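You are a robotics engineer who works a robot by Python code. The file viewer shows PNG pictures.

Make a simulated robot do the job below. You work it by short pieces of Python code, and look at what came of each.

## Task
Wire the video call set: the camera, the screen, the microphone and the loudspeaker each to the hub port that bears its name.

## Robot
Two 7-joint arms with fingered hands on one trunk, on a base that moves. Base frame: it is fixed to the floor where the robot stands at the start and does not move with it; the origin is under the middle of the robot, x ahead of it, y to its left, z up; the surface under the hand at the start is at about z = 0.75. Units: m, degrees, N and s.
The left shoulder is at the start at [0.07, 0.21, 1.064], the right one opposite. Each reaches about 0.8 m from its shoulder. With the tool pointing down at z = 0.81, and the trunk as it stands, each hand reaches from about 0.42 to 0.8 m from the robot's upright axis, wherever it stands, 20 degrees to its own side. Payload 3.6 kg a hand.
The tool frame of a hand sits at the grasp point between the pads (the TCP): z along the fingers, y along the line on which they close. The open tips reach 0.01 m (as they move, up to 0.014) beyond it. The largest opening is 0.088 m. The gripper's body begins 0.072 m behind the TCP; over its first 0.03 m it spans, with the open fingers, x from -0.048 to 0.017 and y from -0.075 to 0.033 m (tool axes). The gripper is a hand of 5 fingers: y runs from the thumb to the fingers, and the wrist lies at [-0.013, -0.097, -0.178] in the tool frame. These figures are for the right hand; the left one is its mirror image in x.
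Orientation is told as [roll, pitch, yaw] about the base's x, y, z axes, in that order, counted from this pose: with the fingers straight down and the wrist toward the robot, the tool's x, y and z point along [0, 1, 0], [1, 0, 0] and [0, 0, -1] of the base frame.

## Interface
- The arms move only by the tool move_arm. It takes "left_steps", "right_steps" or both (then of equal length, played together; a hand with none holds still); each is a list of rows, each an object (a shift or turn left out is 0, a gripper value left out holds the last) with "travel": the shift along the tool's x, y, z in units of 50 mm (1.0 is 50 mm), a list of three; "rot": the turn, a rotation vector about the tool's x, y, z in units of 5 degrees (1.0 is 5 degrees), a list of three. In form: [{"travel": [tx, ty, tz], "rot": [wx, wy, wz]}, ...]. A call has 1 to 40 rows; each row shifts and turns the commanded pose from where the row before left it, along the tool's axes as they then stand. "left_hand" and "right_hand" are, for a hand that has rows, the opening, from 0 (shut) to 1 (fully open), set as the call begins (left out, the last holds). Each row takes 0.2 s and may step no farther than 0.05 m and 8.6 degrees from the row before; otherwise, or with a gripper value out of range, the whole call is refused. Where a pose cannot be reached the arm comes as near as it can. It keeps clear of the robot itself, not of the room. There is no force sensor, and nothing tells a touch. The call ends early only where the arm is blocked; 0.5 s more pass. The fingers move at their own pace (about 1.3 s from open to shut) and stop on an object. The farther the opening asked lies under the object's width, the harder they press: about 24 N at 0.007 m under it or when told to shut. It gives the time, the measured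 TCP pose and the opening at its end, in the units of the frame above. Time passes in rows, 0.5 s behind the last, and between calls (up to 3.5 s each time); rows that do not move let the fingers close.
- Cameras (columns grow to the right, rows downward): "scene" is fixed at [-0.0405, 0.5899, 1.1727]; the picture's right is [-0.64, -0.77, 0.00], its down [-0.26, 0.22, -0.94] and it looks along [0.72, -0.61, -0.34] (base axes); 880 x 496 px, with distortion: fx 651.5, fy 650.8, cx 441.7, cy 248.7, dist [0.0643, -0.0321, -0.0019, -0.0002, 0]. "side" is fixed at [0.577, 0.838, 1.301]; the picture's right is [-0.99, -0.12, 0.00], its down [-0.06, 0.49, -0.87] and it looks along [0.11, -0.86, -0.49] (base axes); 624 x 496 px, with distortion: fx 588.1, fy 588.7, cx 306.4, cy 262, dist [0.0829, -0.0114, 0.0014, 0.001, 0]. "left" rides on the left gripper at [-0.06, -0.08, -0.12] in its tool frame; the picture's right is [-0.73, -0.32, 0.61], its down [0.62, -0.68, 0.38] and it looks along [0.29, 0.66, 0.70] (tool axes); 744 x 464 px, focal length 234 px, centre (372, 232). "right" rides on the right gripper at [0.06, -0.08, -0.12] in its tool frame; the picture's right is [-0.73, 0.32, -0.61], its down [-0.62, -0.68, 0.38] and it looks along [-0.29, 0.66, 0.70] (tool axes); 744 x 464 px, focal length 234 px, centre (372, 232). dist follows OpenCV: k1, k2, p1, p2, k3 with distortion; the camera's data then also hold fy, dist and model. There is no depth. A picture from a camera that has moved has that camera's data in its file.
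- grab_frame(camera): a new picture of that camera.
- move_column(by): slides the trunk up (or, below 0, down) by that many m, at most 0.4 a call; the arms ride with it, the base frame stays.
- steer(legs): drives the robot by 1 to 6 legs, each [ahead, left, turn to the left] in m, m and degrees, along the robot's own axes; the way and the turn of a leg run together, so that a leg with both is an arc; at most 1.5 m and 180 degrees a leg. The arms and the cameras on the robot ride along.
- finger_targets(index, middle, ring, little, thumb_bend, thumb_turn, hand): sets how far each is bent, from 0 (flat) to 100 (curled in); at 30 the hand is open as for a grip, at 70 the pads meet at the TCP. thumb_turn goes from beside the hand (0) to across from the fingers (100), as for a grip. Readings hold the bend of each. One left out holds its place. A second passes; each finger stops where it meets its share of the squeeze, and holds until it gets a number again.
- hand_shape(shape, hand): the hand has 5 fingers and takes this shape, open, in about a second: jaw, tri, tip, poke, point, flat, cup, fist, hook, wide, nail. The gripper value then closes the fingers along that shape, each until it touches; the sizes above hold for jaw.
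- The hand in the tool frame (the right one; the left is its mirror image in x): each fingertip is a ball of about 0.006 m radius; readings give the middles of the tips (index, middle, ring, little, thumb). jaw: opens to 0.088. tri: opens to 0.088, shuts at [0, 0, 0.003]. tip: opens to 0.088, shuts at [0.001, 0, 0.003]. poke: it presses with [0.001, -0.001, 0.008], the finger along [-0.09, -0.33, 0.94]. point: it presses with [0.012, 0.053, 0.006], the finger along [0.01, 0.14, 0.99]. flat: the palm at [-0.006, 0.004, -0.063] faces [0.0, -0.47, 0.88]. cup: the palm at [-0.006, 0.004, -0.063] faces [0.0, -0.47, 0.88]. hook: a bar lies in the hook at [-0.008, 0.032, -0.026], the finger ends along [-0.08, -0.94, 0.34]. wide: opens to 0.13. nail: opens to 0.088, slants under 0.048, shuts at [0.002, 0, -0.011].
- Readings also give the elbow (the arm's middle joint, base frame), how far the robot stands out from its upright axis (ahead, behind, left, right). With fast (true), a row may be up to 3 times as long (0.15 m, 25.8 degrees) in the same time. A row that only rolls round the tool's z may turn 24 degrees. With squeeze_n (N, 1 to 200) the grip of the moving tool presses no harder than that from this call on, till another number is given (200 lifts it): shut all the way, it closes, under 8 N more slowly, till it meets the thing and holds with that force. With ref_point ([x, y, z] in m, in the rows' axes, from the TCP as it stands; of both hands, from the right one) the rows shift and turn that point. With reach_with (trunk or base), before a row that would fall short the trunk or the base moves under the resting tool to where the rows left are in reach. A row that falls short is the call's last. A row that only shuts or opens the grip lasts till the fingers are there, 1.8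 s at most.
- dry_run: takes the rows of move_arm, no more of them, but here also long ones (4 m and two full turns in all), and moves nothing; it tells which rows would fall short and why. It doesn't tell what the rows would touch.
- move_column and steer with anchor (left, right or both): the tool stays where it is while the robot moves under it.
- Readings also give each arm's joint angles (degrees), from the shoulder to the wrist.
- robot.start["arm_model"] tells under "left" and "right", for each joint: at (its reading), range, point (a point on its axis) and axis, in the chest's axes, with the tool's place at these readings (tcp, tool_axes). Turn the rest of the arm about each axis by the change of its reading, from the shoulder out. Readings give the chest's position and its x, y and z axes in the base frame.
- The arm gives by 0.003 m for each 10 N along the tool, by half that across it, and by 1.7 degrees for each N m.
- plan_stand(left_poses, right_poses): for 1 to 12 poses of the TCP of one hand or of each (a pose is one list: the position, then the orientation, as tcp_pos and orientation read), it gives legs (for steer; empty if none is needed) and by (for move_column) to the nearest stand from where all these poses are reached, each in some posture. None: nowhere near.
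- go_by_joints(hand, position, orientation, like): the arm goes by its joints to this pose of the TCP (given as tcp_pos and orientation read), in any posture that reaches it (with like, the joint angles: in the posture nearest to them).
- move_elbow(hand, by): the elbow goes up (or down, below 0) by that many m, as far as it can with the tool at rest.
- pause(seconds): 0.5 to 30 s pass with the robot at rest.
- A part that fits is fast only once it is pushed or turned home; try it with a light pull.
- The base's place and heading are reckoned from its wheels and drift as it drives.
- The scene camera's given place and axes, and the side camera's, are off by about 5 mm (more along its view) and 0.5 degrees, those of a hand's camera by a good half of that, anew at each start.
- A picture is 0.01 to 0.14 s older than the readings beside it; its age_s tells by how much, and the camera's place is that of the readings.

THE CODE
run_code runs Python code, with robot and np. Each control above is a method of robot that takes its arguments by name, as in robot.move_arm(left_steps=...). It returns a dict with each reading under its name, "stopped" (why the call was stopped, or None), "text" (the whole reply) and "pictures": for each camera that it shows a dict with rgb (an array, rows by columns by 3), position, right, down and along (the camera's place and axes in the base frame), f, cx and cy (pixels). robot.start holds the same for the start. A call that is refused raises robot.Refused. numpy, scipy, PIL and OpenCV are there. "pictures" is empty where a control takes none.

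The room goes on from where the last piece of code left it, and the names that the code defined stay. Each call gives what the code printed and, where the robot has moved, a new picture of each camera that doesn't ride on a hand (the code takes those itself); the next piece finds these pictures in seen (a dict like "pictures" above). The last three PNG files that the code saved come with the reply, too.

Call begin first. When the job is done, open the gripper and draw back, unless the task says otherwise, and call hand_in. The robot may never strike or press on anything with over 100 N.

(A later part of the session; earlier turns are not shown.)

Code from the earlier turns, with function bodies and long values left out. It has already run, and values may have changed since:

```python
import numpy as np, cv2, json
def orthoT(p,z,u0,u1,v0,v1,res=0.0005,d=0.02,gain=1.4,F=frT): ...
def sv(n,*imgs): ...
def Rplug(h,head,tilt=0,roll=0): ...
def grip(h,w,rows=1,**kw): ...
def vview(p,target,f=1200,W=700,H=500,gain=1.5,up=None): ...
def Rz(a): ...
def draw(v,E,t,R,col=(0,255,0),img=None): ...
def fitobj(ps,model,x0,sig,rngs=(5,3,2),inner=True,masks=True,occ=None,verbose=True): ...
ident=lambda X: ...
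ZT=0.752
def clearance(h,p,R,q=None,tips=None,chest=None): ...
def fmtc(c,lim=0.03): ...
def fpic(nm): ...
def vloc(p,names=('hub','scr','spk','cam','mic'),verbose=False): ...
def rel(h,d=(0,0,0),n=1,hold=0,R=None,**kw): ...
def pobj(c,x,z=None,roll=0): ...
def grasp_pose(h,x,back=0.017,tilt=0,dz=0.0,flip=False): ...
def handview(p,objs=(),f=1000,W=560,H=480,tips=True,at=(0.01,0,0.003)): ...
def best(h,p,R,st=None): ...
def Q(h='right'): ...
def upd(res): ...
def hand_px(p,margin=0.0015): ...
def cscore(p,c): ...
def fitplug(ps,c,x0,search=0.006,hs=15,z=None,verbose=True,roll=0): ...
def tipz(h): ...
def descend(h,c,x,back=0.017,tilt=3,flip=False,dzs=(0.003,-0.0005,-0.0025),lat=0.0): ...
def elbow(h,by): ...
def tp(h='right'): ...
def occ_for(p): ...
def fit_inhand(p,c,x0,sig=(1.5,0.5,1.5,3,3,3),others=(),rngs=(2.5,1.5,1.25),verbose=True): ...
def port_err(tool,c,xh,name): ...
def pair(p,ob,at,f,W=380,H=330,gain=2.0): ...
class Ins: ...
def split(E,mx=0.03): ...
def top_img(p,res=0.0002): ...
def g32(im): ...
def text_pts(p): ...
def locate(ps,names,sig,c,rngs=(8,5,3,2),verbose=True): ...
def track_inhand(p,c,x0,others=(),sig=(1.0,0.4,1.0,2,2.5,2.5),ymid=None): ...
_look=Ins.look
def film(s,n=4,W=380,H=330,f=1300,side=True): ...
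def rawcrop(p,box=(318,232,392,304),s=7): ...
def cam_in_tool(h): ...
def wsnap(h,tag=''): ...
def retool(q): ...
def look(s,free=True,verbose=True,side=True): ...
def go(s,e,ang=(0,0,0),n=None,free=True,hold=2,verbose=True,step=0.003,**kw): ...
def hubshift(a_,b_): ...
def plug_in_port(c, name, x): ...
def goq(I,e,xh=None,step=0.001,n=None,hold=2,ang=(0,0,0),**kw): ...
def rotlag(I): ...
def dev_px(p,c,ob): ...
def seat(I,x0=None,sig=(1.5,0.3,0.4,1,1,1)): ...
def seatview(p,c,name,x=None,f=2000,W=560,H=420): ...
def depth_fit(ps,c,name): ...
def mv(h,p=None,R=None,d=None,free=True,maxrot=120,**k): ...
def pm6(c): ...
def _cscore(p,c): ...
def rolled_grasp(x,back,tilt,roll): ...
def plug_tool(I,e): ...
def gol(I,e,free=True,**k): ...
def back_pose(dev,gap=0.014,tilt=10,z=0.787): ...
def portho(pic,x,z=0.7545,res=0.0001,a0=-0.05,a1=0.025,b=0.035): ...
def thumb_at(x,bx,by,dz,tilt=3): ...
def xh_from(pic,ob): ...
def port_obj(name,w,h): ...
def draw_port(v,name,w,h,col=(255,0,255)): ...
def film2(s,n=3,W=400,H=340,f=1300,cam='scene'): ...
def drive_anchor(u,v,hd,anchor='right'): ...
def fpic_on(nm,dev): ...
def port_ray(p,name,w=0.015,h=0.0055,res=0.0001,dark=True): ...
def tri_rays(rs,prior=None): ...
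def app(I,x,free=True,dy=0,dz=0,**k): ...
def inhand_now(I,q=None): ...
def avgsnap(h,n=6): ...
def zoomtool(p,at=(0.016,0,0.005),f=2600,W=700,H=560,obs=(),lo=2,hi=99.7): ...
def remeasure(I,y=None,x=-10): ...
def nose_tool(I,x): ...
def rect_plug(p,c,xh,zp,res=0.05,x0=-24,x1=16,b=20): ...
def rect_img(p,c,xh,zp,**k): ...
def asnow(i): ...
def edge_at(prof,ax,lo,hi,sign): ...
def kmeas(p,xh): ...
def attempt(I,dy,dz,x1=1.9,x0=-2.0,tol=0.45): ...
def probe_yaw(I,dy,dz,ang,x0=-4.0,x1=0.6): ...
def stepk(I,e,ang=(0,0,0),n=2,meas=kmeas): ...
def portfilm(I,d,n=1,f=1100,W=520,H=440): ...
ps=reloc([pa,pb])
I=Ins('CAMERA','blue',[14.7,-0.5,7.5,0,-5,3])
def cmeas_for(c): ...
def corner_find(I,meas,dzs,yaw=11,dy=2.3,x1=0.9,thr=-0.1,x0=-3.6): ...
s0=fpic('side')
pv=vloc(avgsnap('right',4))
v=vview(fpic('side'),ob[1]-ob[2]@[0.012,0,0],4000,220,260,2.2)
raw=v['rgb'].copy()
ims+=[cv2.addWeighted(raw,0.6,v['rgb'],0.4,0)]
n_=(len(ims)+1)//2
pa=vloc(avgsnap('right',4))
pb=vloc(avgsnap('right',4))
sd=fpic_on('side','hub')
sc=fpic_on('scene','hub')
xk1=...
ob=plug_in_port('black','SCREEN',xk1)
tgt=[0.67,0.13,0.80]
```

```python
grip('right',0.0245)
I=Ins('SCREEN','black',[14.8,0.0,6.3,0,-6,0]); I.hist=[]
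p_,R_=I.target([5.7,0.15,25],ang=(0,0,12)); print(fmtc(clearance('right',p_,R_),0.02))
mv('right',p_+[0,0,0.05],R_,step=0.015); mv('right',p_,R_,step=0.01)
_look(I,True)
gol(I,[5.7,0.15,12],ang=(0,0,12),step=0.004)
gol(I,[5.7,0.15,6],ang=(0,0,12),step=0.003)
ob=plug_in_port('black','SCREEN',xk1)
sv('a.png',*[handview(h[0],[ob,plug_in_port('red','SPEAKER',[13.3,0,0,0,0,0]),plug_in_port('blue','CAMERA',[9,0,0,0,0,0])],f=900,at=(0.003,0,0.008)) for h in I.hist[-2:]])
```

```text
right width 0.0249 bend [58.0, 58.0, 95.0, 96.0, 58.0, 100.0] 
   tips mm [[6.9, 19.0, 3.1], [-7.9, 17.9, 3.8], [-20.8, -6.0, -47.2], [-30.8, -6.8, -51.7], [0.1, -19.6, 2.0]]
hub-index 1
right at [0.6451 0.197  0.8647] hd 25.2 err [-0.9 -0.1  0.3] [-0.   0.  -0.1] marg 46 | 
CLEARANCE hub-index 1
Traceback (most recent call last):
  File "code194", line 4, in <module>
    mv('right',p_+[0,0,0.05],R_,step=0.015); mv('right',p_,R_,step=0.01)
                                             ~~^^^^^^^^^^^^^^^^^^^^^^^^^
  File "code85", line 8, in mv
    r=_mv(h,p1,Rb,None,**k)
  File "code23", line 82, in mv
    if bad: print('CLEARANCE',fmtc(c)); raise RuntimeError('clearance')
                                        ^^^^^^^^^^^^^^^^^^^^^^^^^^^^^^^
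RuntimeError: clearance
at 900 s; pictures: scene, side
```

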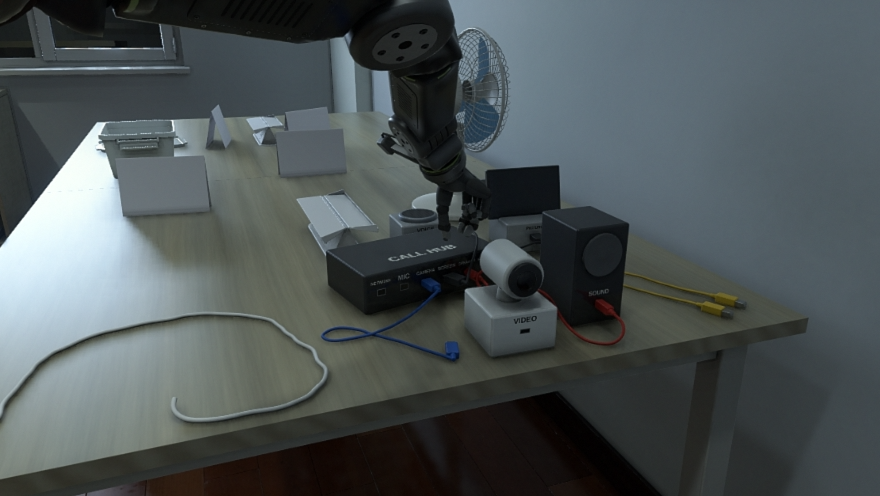

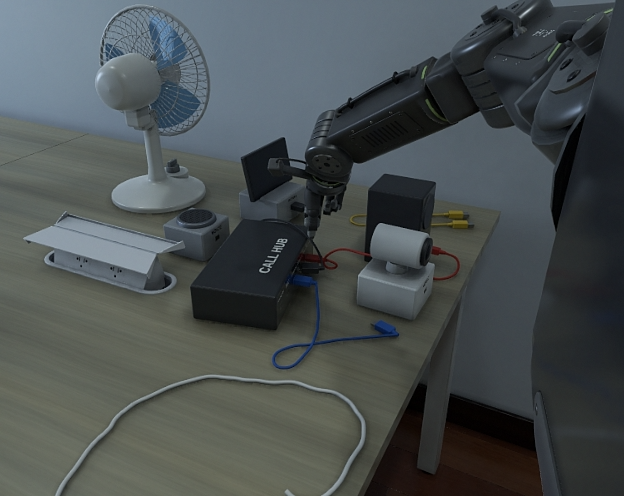

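```python
I=Ins('SCREEN','black',[17.2,0.0,6.3,0,-9,0]); I.hist=[]
for z_ in (25,12,0): print(z_,fmtc(clearance('right',*I.target([5.7,0.15,z_],ang=(0,0,11))),0.02))
print(fmtc(clearance('right',*I.target([10,0,0])),0.02))
p_,R_=I.target([4.2,0.15,25],ang=(0,0,11))
mv('right',p_,R_,step=0.01,minc=0.002)
_look(I,True)
gol(I,[5.0,0.15,13],ang=(0,0,11),step=0.004)
gol(I,[5.5,0.15,7],ang=(0,0,11),step=0.003)
ob=plug_in_port('black','SCREEN',xk1)
sv('a.png',*[handview(h[0],[ob,plug_in_port('red','SPEAKER',[13.3,0,0,0,0,0]),plug_in_port('blue','CAMERA',[9,0,0,0,0,0])],f=900,at=(0.003,0,0.008)) for h in I.hist[-2:]])
```

```text
25 hub-index 4
12 hub-index 3
0 hub-index 3
hub-index 4
right at [0.641  0.1969 0.8131] hd 24.3 err [-0.9  0.9 -0.1] [-0.2  0.2  0. ] marg 48 | hub-index 6
tip [ 3.11  2.75 24.05] ang [-0.1  0.3 11.1] lag [0. 0. 0.] vis-read [ 0.2  1.3 -0.8] tips [[6.9, 19.0, 3.1], [-7.9, 17.9, 3.8], [0.1, -19.6, 2.0]]
tip [ 7.3  -1.01 13.61] ang [ 0.  -0.2 11. ] lag [ 1.1 -0.6  0.3] vis-read [0.4 1.3 0.1] tips [[6.9, 19.0, 3.1], [-7.6, 17.6, 5.0], [0.1, -19.6, 2.0]]
tip [ 6.51 -0.47  8.09] ang [-0.1 -0.2 11. ] lag [ 0.7 -0.4  0.7] vis-read [1.6 0.7 0.1] tips [[6.9, 19.0, 3.1], [-7.8, 18.8, 2.7], [0.1, -19.6, 2.0]]
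at 905 s; pictures: scene, side, a.png
```

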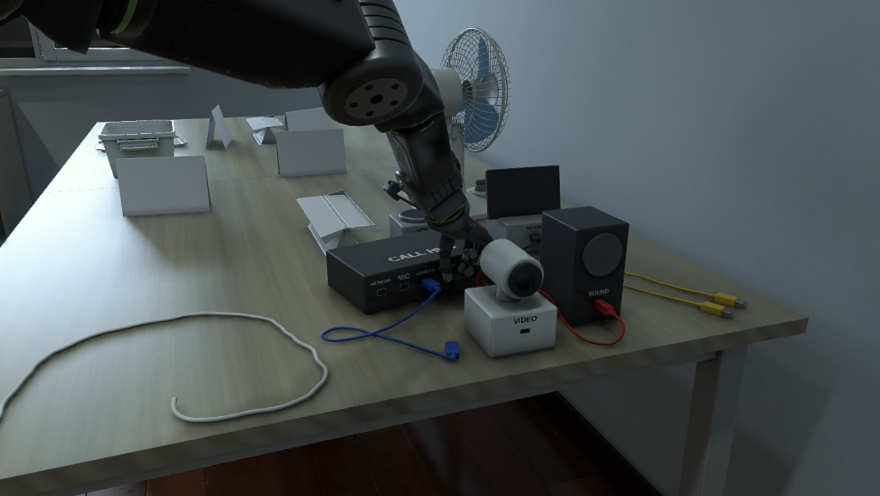

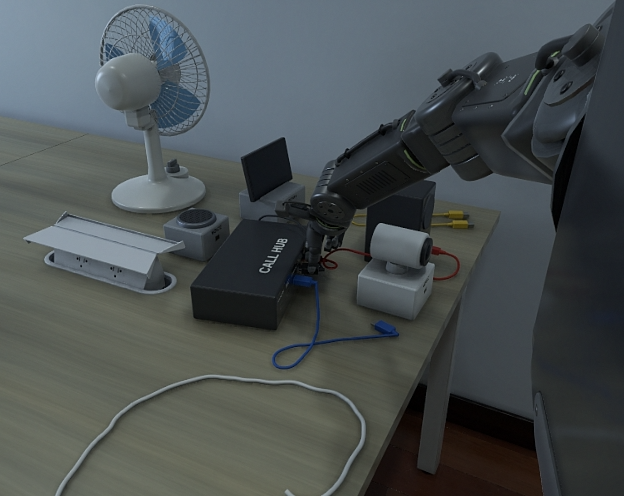

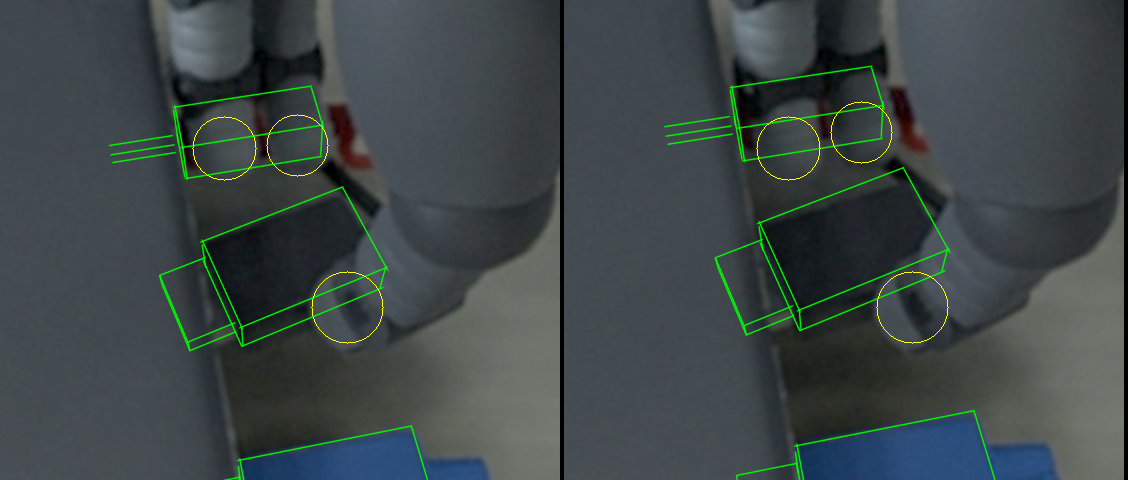

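```python
q=I.hist[-1][0]; sd=I.hist[-1][2]
xk2=fitobj([q,sd],lambda x:plug_in_port('black','SCREEN',x),[5.8,-1.2,0,-2,-3,10],(1,0.7,0.7,3,4,3),rngs=(2.5,1.5,1.25),masks=False,occ=occ_for(q))
ob=plug_in_port('black','SCREEN',xk2)
raw,v=zoomtool(q,at=(0.0,0.003,0.01),f=1500,W=620,H=560,obs=[ob])
sv('a.png',raw,v['rgb']); sv('b.png',pair(sd,ob,ob[1]-ob[2]@[0.015,0,-0.008],6000,W=520,H=380),pair(fpic_on('scene','hub'),ob,ob[1]-ob[2]@[0.015,0,-0.008],6000,W=520,H=380))
```

```text
fit [ 5.2635 -1.3148 -0.0523 -5.1261  0.8389  9.5928] n 55 med 0.23
at 905 s; pictures: a.png, b.png
```

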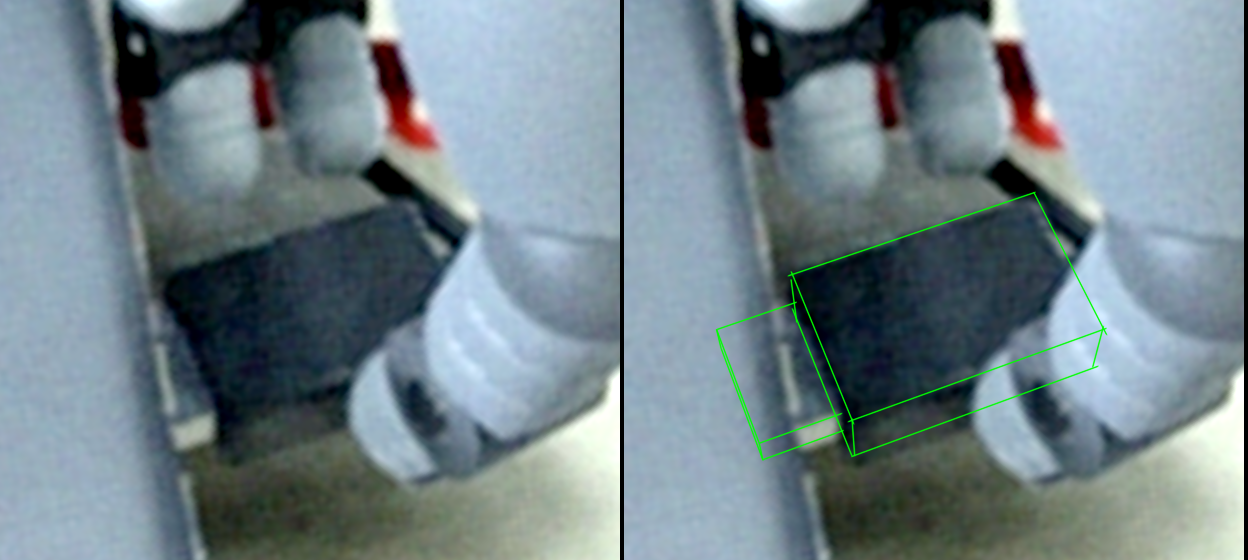

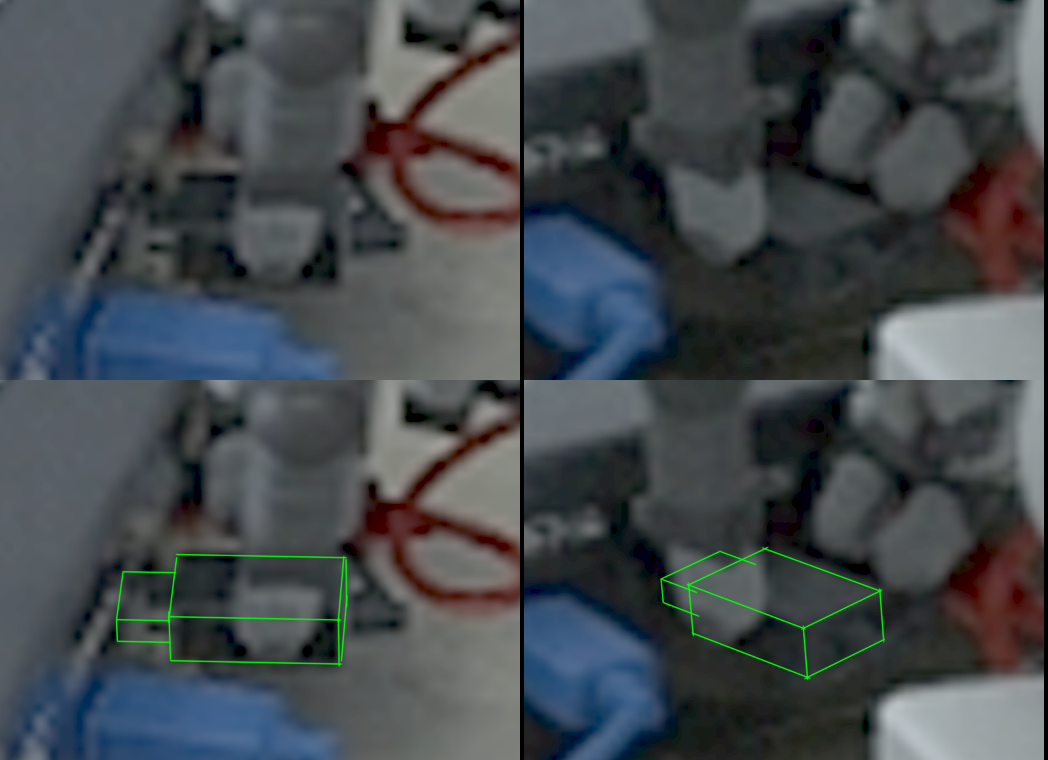

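```python
I.B=I.B[-2:]
gol(I,[5.2,2.3,5],ang=(0,0,10),n=2)
gol(I,[5.0,2.0,-0.3],ang=(0,0,10),n=3)
im0=zoomtool(I.p,at=(0.0,0.003,0.008),f=1300,W=500,H=480)[0]
grip('right',0,squeeze_n=12)
q=_look(I,False); sd=fpic_on('side','hub')
xk2=fitobj([q,sd],lambda x:plug_in_port('black','SCREEN',x),[5.2,-1.0,0,-2,-1,9],(1,0.7,0.7,3,4,3),rngs=(2.5,1.5,1.25),masks=False,occ=occ_for(q))
ob=plug_in_port('black','SCREEN',xk2); print(xh_from(q,ob).round(1))
raw,v=zoomtool(q,at=(0.0,0.003,0.008),f=1300,W=500,H=480,obs=[ob])
sv('a.png',im0,v['rgb'],pair(sd,ob,ob[1]-ob[2]@[0.015,0,-0.004],5000,W=400,H=260))
```

```text
tip [5.23 1.6  5.46] ang [-0.2 -0.2  9.8] lag [ 0.  -0.4  0.2] vis-read [ 0.8  0.7 -0.8] tips [[6.9, 19.0, 3.1], [-5.9, 18.0, 3.3], [0.1, -19.6, 2.0]]
tip [4.32 2.85 0.35] ang [-0.2 -0.1  9.8] lag [-0.5  0.7  0.4] vis-read [ 0.3  0.8 -0.4] tips [[6.9, 19.0, 3.1], [-7.4, 16.1, 3.4], [0.1, -19.6, 2.0]]
right width 0.0165 bend [63.0, 66.0, 97.0, 98.0, 61.0, 100.0] 
   tips mm [[8.4, 13.9, 2.6], [-7.6, 12.3, 3.3], [-21.7, -6.3, -48.3], [-30.4, -7.5, -53.2], [0.4, -16.3, 2.9]]
tip [ 4.82  2.83 -0.51] ang [-0.1 -0.1  9.8] lag [-0.   0.7 -0.4] vis-read [ 0.2  0.7 -0.3] tips [[8.4, 13.9, 2.6], [-7.6, 12.3, 3.3], [0.4, -16.3, 2.9]]
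fit [ 5.4601 -0.9417 -1.0366 -2.4755  2.173   2.9706] n 37 med 0.34
[ 17.2   2.3   6.8  -3.5 -11.3   6.9]
at 908 s; pictures: scene, side, a.png
```

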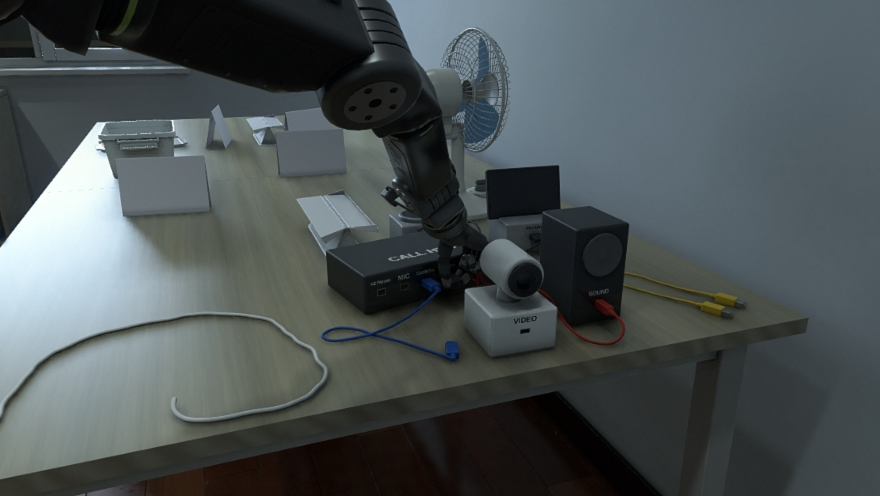

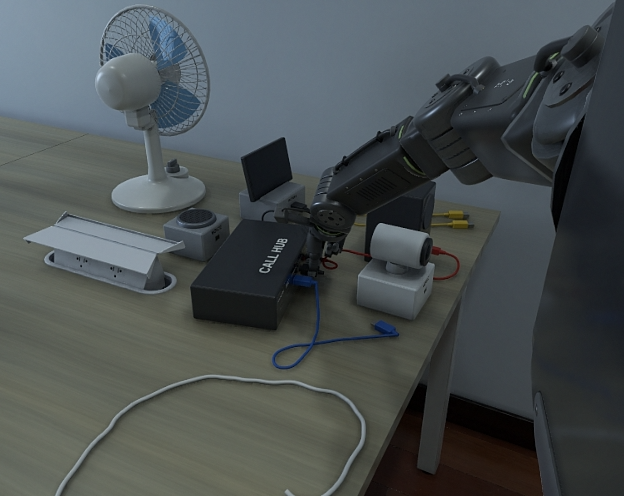

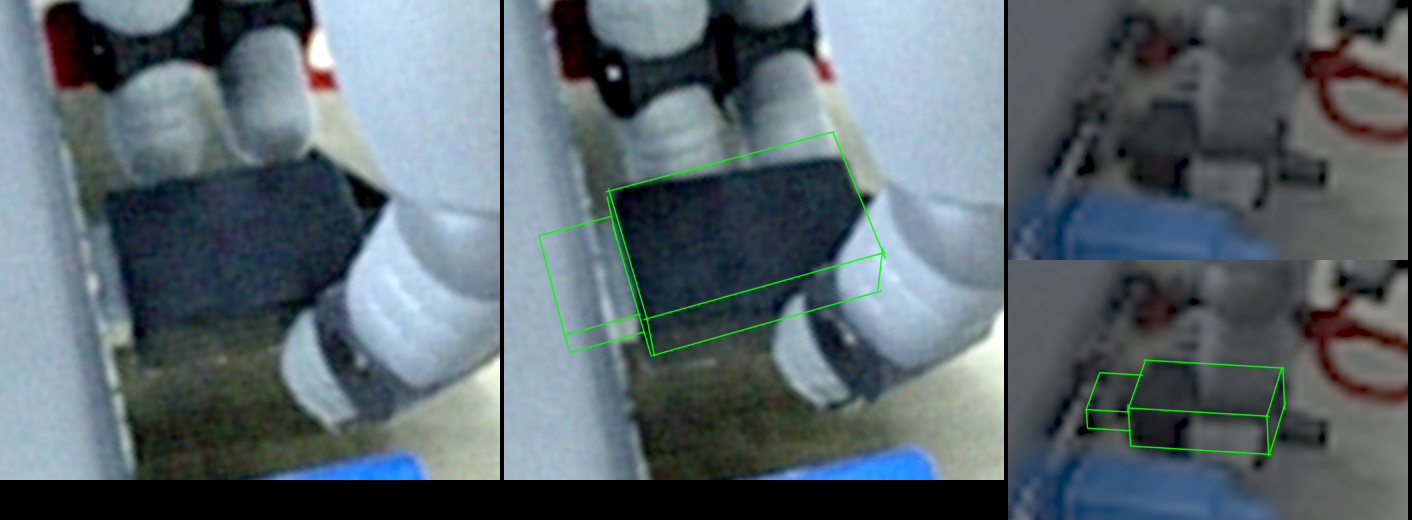

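```python
s0=fpic('side')
gol(I,[5.8,0,0.8],free=False,xh=[17.2,-1.6,6.3,0,-9,2],n=4)
x=np.array([5.3])
for x_ in (8,10,11.5,13):
    goq(I,[x_,0.3,0.8],n=2); x=seat(I,[x[0]+0.5],sig=(1.5,0.3,0.3,2,3,3)); hs=hubshift(s0,I.hist[-1][2])[0]; print(I.e.round(1),hs)
    if I.lag[0]<-4.8 or np.abs(hs).max()>0.5: break
sv('a.png',*portfilm(I,8.3,3,W=400,H=380,f=1100))
```

```text
tip [5.49 0.59 0.27] ang [0.3 0.3 0.4] lag [-0.3  0.4 -0.4] vis-read [ 0.5  0.9 -0.3] tips [[6.6, 12.7, 2.7], [-7.6, 12.3, 3.3], [-2.7, -16.3, 3.4]]
seat depth,y,z,r,p,y [ 6.2 -0.4  0.2  0.1  0.  -2.5] of 9.0 | in tool [17.5 -0.9  5.8] lag [-2.  -0.1 -1. ] ([[8.2, 11.8, 4.1], [-7.6, 12.3, 3.3], [-2.7, -16.3, 3.4]], 0.0132)
[ 6.   0.3 -0.4] [0.04 0.06]
seat depth,y,z,r,p,y [ 6.5 -0.4  0.2 -3.   2.5 -1. ] of 9.0 | in tool [16.8 -1.8  6.3] lag [-3.1 -0.9 -0.4] ([[8.3, 11.3, 3.1], [-7.6, 12.3, 3.3], [-2.7, -16.1, 3.6]], 0.0131)
[ 6.9 -0.5  0.2] [0.04 0.04]
seat depth,y,z,r,p,y [ 6.8  0.   0.  -1.5  2.3 -1.9] of 9.0 | in tool [16.3 -2.9  6.9] lag [-3.9 -1.6  0.1] ([[8.3, 11.3, 3.1], [-7.6, 12.3, 3.3], [-4.6, -15.6, 3.2]], 0.013)
[ 7.6 -1.2  0.7] [0.05 0.07]
seat depth,y,z,r,p,y [ 6.4  0.  -0.1 -2.4 -2.4  1.6] of 9.0 | in tool [15.1 -3.1  7.1] lag [-4.5 -1.7  0.4] ([[8.3, 11.3, 3.1], [-7.6, 12.3, 3.3], [-4.6, -15.6, 3.2]], 0.013)
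[ 8.5 -1.3  1. ] [0.06 0.07]
at 913 s; pictures: scene, side, a.png
```

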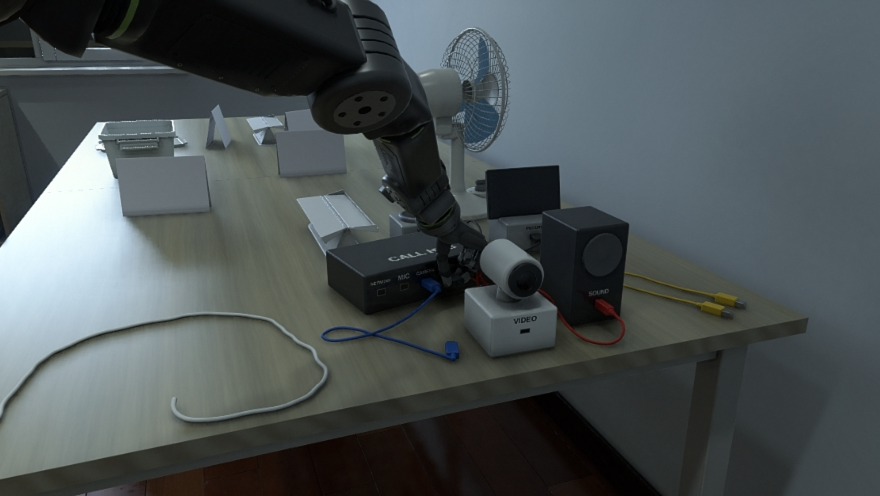

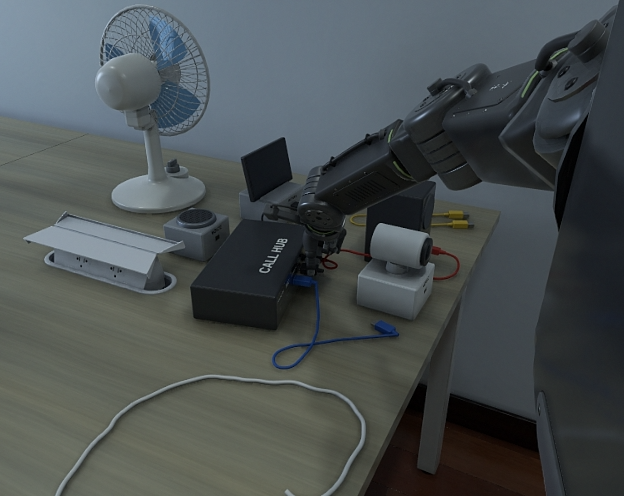

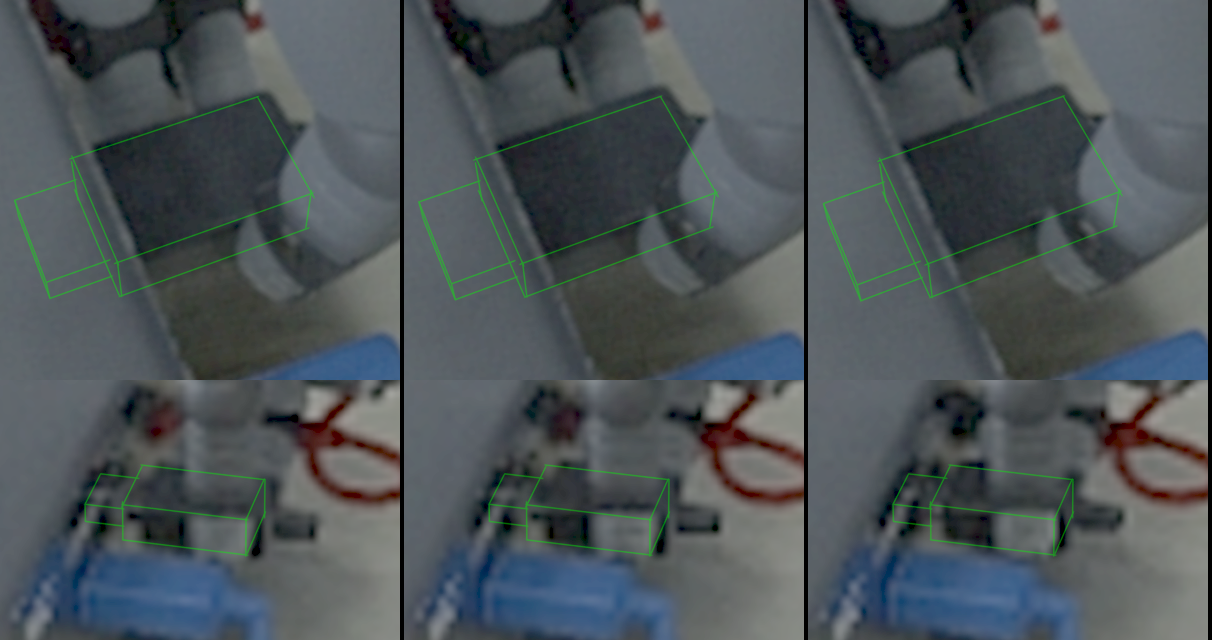

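```python
grip('right',0,squeeze_n=17)
for x_ in (14.3,15.6,16.8):
    goq(I,[x_,1.0,0.0],n=2); x=seat(I,[x[0]+0.7],sig=(1.5,0.3,0.3,2,3,3)); hs=hubshift(s0,I.hist[-1][2])[0]; print(I.e.round(1),hs)
    if I.lag[0]<-6.8 or np.abs(hs).max()>0.5: break
I.clear()
sv('a.png',*portfilm(I,8.3,3,W=400,H=380,f=1100))
```

```text
right width 0.013 bend [64.0, 64.0, 100.0, 100.0, 62.0, 100.0] 
   tips mm [[7.2, 11.7, 2.6], [-8.2, 12.3, 3.2], [-20.6, -4.1, -55.1], [-31.6, -4.5, -58.9], [-4.9, -15.5, 2.6]]
seat depth,y,z,r,p,y [ 7.5  0.  -0.  -1.8 -1.6  0. ] of 9.0 | in tool [14.3 -2.6  6.6] lag [-3.9 -2.   0.8] ([[5.4, 11.9, 3.0], [-8.2, 12.3, 3.2], [-4.9, -15.5, 2.6]], 0.0122)
[10.4 -0.9  0.6] [0.04 0.07]
seat depth,y,z,r,p,y [ 8.  -0.  -0.  -2.4 -1.2 -0.2] of 9.0 | in tool [13.9 -2.6  6.5] lag [-4.4 -2.   0.8] ([[5.4, 11.9, 3.0], [-8.2, 12.3, 3.2], [-4.9, -15.5, 2.6]], 0.0122)
[11.2 -0.9  0.5] [0.05 0.06]
seat depth,y,z,r,p,y [ 8.2  0.   0.  -1.9  0.9  0.3] of 9.0 | in tool [13.8 -3.   6.6] lag [-5.2 -2.3  1. ] ([[5.4, 11.9, 3.0], [-8.2, 12.3, 3.2], [-5.8, -15.5, 1.6]], 0.0123)
[11.6 -1.2  0.7] [0.05 0.07]
hub-index 3
at 917 s; pictures: scene, side, a.png
```

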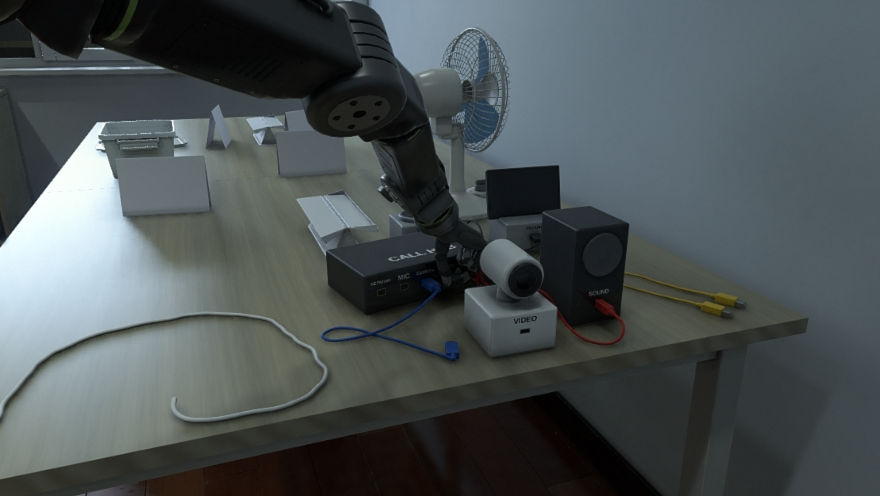

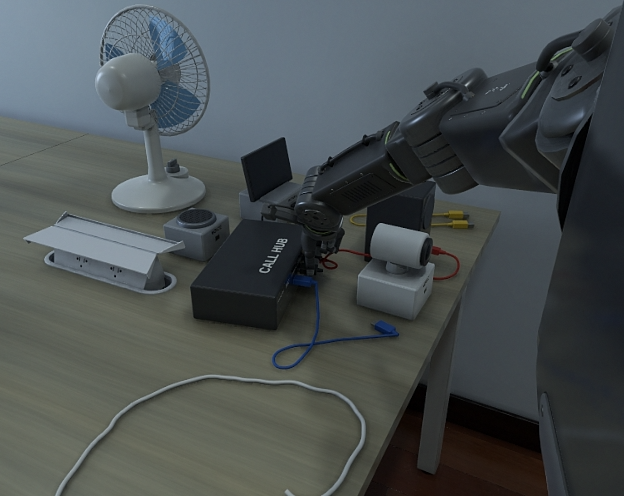

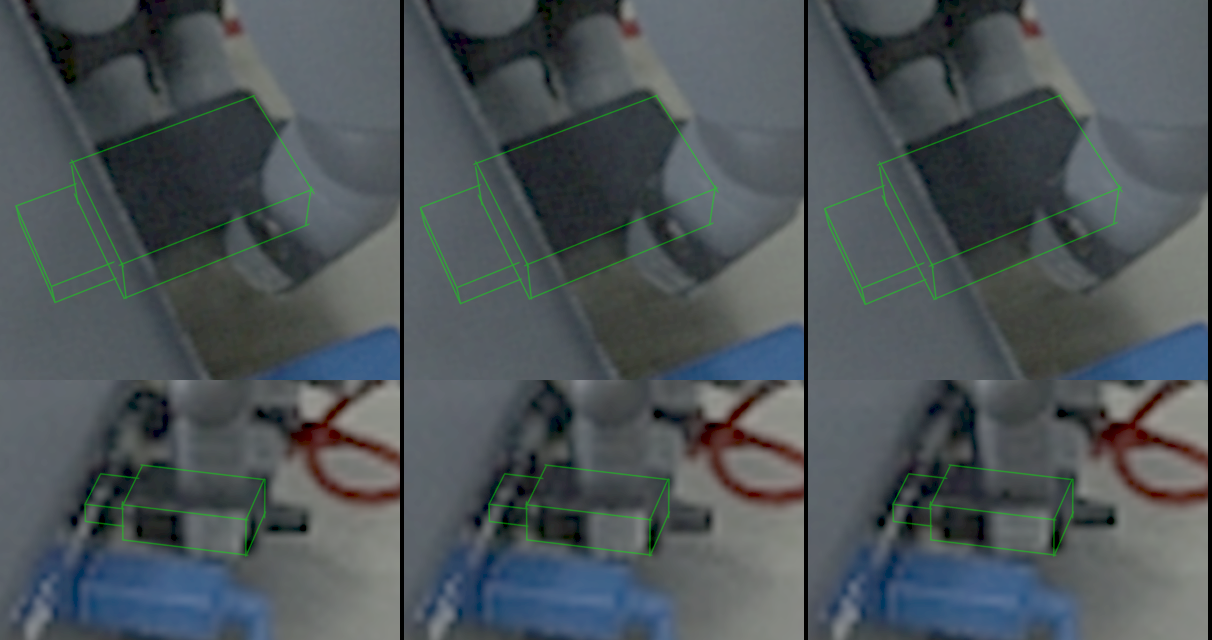

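```python
goq(I,[18.2,1.3,-0.2],n=2); x=seat(I,[8.3],sig=(1.5,0.3,0.3,2,3,3)); print(I.e.round(1))
goq(I,[11.5,0.2,0.2],n=3); _look(I,False)
grip('right',0.0225)
_look(I,False)
rel('right',Rz(13.2)@[-0.002,0,0.012],n=4); rel('right',Rz(13.2)@[-0.003,0.003,0.02],n=3)
mv('right',d=[-0.003,0.005,0.06],step=0.012)
mv('right',[0.655,0.16,0.885],Rplug('right',55,0),step=0.015)
pv=vloc(avgsnap('right',4))
for c_,n_ in (('blue','CAMERA'),('black','SCREEN'),('red','SPEAKER')): depth_fit([pv],c_,n_)
sv('a.png',seatview(pv,'blue','CAMERA',x=[9,0,0,0,0,0],f=2000,W=420),seatview(pv,'black','SCREEN',x=[8.3,0,0,0,0,0],f=2000,W=420),seatview(pv,'red','SPEAKER',x=[13.3,0,0,0,0,0],f=2000,W=420))
```

```text
seat depth,y,z,r,p,y [ 8.1  0.  -0.  -2.7  0.2  0.7] of 9.0 | in tool [13.6 -2.7  6.4] lag [-6.5 -2.3  1. ] ([[5.4, 11.9, 3.0], [-8.2, 12.3, 3.2], [-5.8, -15.5, 1.6]], 0.0123)
[11.7 -1.   0.5]
tip [10.33 -0.5   0.67] ang [0.1 0.3 0.2] lag [-1.1 -0.8  0.6] vis-read [-0.2  0.2 -0.6] tips [[5.4, 11.9, 3.0], [-8.2, 12.3, 3.2], [-4.1, -16.7, 1.8]]
right width 0.0234 bend [60.0, 61.0, 95.0, 96.0, 59.0, 100.0] 
   tips mm [[7.4, 16.9, 2.8], [-7.4, 16.6, 2.8], [-21.1, -5.6, -46.5], [-30.4, -7.1, -52.3], [0.0, -19.4, 2.3]]
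tip [11.11  0.99  0.3 ] ang [0.2 0.3 0.3] lag [-0.4  0.6  0.2] vis-read [ 0.2  0.6 -0.7] tips [[7.4, 16.9, 2.8], [-7.4, 16.6, 2.8], [0.0, -19.4, 2.3]]
right at [0.6382 0.2051 0.8793] hd 15.5 err [-0.3 -0.8 -0.8] [0.1 0.1 0.2] marg 39 | 
right at [0.6557 0.1601 0.8876] hd 55.2 err [0.7 0.1 2.6] [ 0.2 -0.3  0.2] marg 31 | 
fit [ 9.1098  0.0323  0.0756  3.076  -0.3263 -0.0085] n 40 med 0.21
fit [ 8.1251 -0.2708  0.1154 -1.5628  0.2069  0.5842] n 29 med 0.16
fit [14.0034  0.0687 -0.032   0.6256  0.2426 -0.1501] n 26 med 0.15
at 927 s; pictures: scene, side, a.png
```

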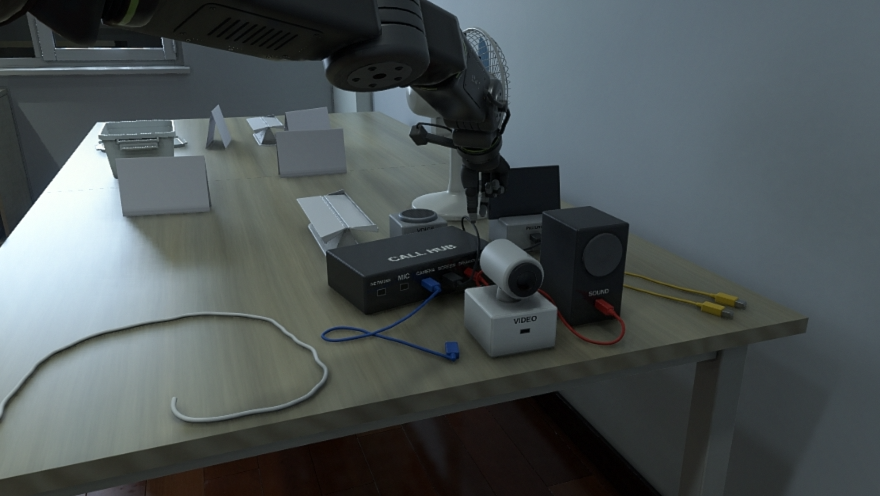

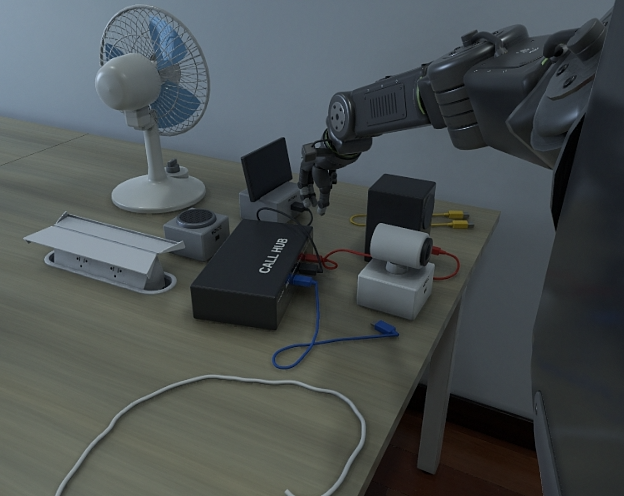

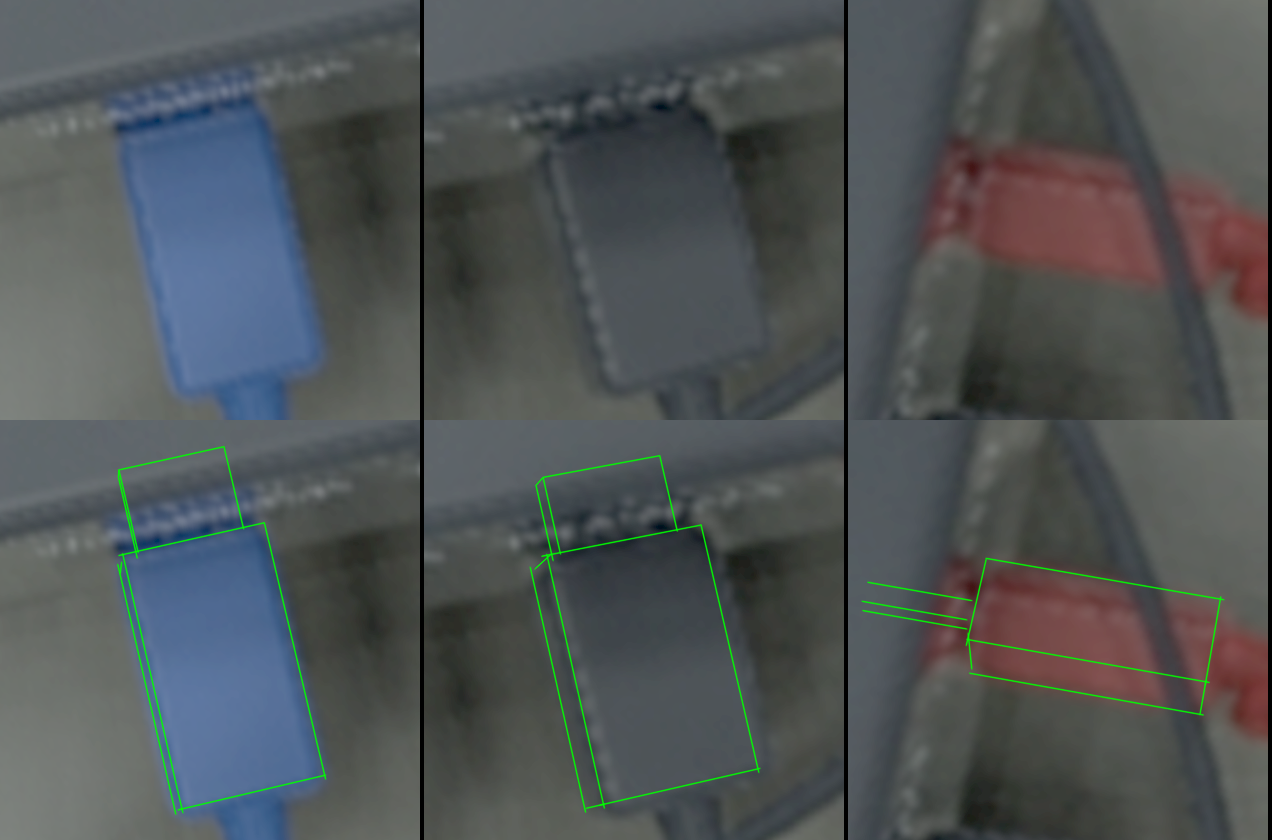

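```python
mv('right',d=[0,0,0.035])
mv('right',[0.52,0.29,0.92],Rplug('right',15,0),step=0.025); print(Q())
pb=vloc(avgsnap('right',3))
sv('a.png',orthoT(pb,0.757,0.38,0.68,0.18,0.50,res=0.0004,F=ident))
```

```text
right at [0.656  0.1589 0.9198] hd 55.2 err [ 0.8 -1.2 -1. ] [ 0.1 -0.2  0.1] marg 37 | 
right at [0.5202 0.2909 0.9197] hd 15.3 err [ 0.2  0.9 -0.3] [-0.2  0.   0.3] marg 24 | 
  WARNING shoulder [ 39.9 110.5 -79.7 108.3  49.5 -57.4 115.2]
[ 39.9 110.5 -79.7 108.3  49.5 -57.4 115.2]
at 930 s; pictures: scene, side, a.png
```

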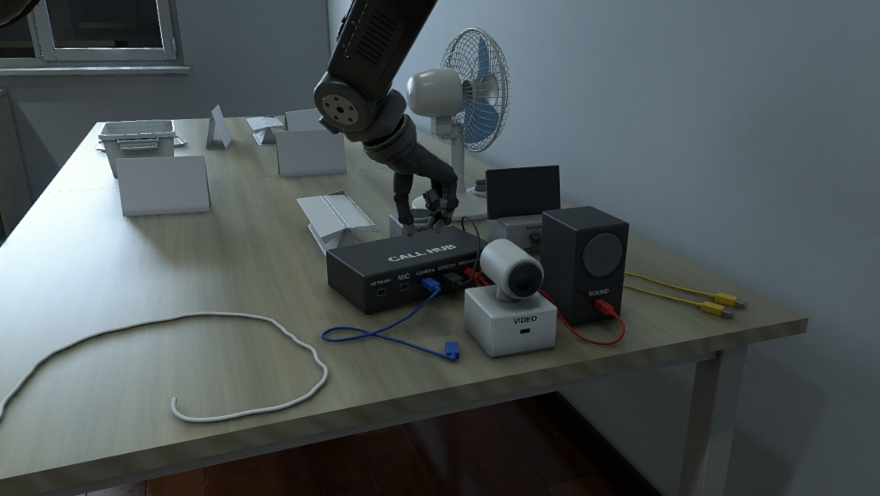

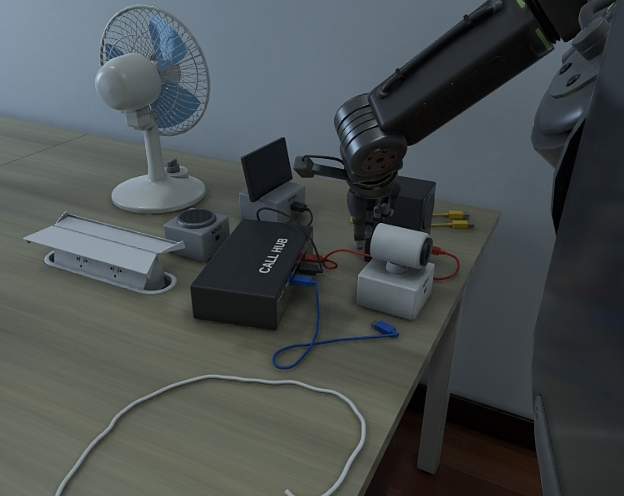

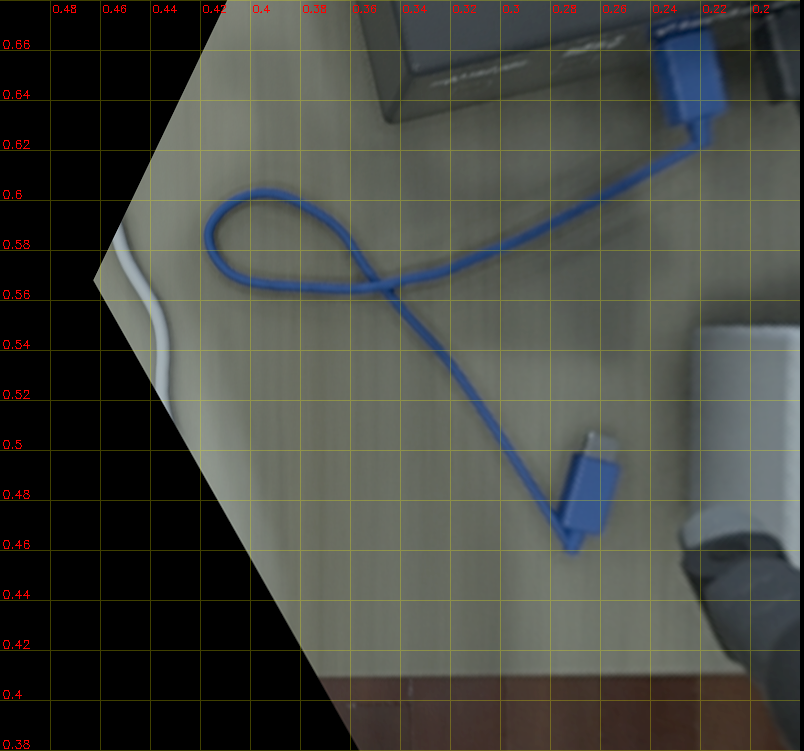

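```python
xb=fitplug([pb],'blue',[0.496,0.2615,-15],search=0.006)
grip('right',0.0235)
for roll in (0,-4,-8):
    gp,gR=grasp_pose('right',xb,0.015,3); gR=Rplug('right',xb[2],3,roll)
    print(roll,[fmtc(clearance('right',gp+[0,0,z_]-gR[:,1]*0.001,gR),0.02) for z_ in (0.002,0.02,0.045)],best('right',gp,gR))
gp,gR=grasp_pose('right',xb,0.015,3)
mv('right',gp+[0,0.012,0.05],gR,hold=2,step=0.015)
pz=vloc(avgsnap('right',4),('cam','hub')); xb=fitplug([pz],'blue',xb,search=0.003,hs=0)
x6=fitobj([pz,pb],pm6('blue'),[xb[0],xb[1],ZT+0.005,0,0,xb[2]],[.001,.001,.001,8,4,2],rngs=(2,1.5),masks=False,occ=occ_for(pz))
sv('a.png',portho(pz,xb,z=0.757,res=0.00014,b=0.045),pair(pz,pm6('blue')(x6),x6[:3]-Rz(xb[2])@[0.01,0,0],2200,W=520,H=400))
```

```text
blue sil [0.4961 0.2614] -16.4 edge [  0.4967   0.2614 -16.0833]
right width 0.0234 bend [60.0, 60.0, 95.0, 96.0, 59.0, 100.0] 
   tips mm [[7.4, 16.9, 2.8], [-7.2, 16.7, 3.2], [-21.1, -5.6, -46.5], [-30.4, -7.1, -52.3], [0.0, -18.1, 2.3]]
0 ['table-middle 2, cam-index 3', 'cam-index 3', 'cam-index 11'] 32
-4 ['table-thumb 2, cam-index 5', 'cam-index 6', 'cam-index 13'] 30
-8 ['table-thumb 1, cam-index 8', 'cam-index 9, table-thumb 19', 'cam-index 14'] 27
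right at [0.4838 0.278  0.8127] hd -16.0 err [1.6 0.4 0.7] [0.1 0.1 0.1] marg 19 | 
blue sil [0.4964 0.2607] -17.5 edge [  0.4965   0.2609 -16.3024]
fit [  0.4967   0.2608   0.7568  -3.5725   4.3237 -18.3099] n 83 med 0.21
at 932 s; pictures: scene, side, a.png
```

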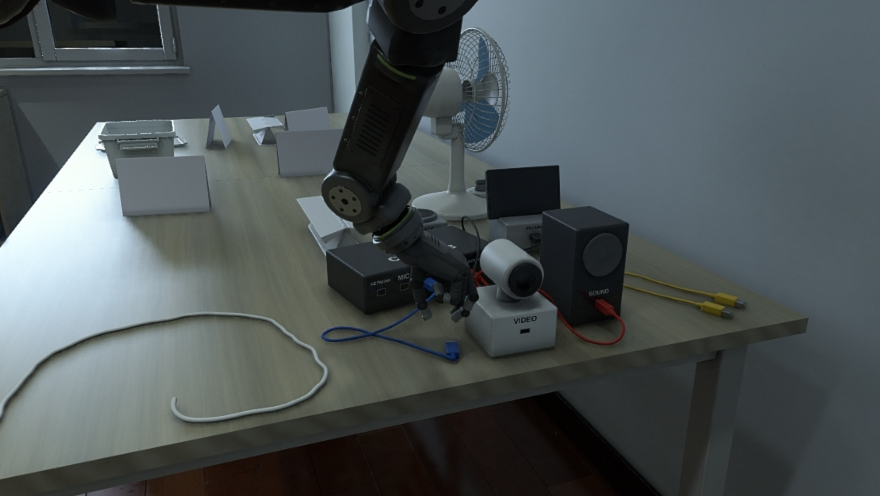

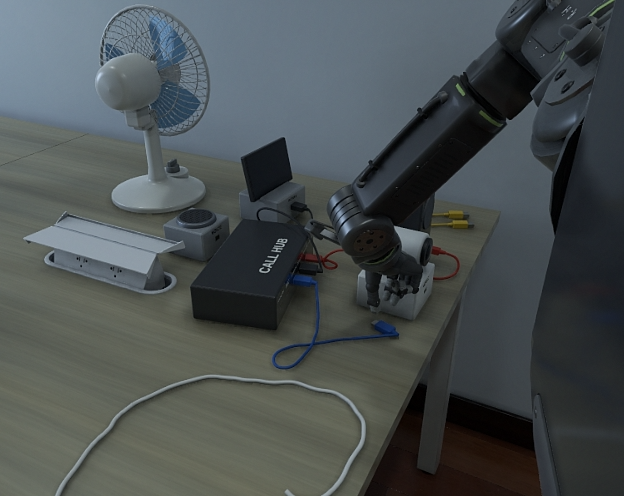

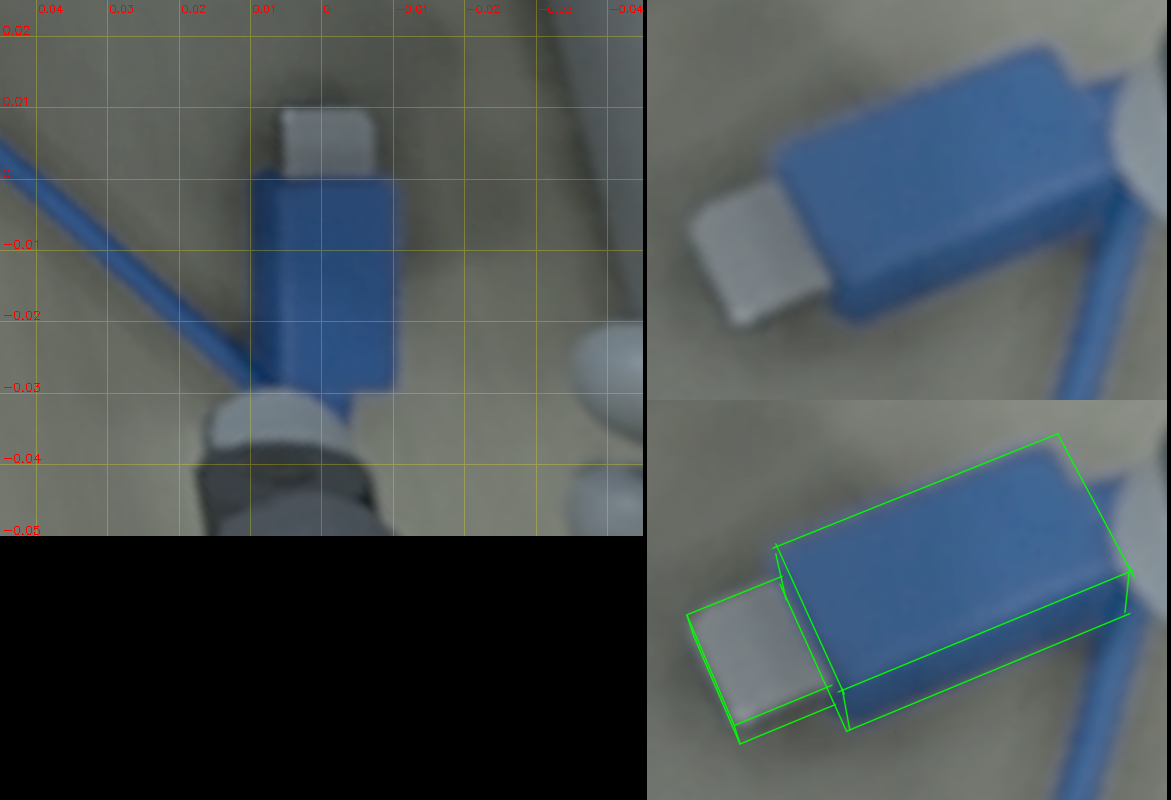

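```python
xb[2]=-17.0
gp,_=grasp_pose('right',xb,0.012,3); gR=Rplug('right',xb[2],3,-3)
mv('right',gp+[0,0.001,0.02],gR,hold=2,step=0.008,minc=0.002)
pic=wsnap('right'); xb_=fitplug([pic],'blue',xb,search=0.003,hs=0); xb[:2]=xb_[:2]
gp,_=grasp_pose('right',xb,0.012,3)
mv('right',gp+[0,0,0.006],gR,hold=2,step=0.005,ignore=('table',),minc=0.001); print(tipz('right'))
mv('right',gp+[0,0,0.0008],gR,hold=2,step=0.005,ignore=('table',),minc=0.001,free=False); print(tipz('right'))
pic=avgsnap('right',3); im1=handview(pic,[pobj('blue',xb)],f=1200)
grip('right',0,squeeze_n=10)
pic=avgsnap('right',3); im2=handview(pic,[pobj('blue',xb)],f=1200)
sv('a.png',im1,im2)
```

```text
right at [0.4842 0.2673 0.7821] hd -17.0 err [-0.6  1.8  0.1] [ 0.5  0.  -0.1] marg 20 | cam-index 6
blue sil [0.4963 0.2618] -15.6 edge [  0.496    0.262  -16.1665]
right at [0.4846 0.2647 0.7678] hd -17.0 err [ 0.2 -0.8 -0.2] [-0.1 -0.1 -0.1] marg 21 | cam-index 3, table-thumb 7
[14.3217 13.1237 12.5279]
right at [0.4841 0.2672 0.7646] hd -17.0 err [-0.3  1.6  1.8] [-0.1 -0.1 -0.1] marg 21 | table-thumb 3, cam-index 5
[11.1217  9.9237  9.3279]
right width 0.0143 bend [64.0, 65.0, 99.0, 100.0, 63.0, 100.0] 
   tips mm [[6.8, 12.0, 2.7], [-7.9, 11.9, 3.4], [-21.4, -6.4, -51.1], [-29.3, -6.7, -55.5], [0.1, -13.0, 1.9]]
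at 938 s; pictures: scene, side, a.png
```

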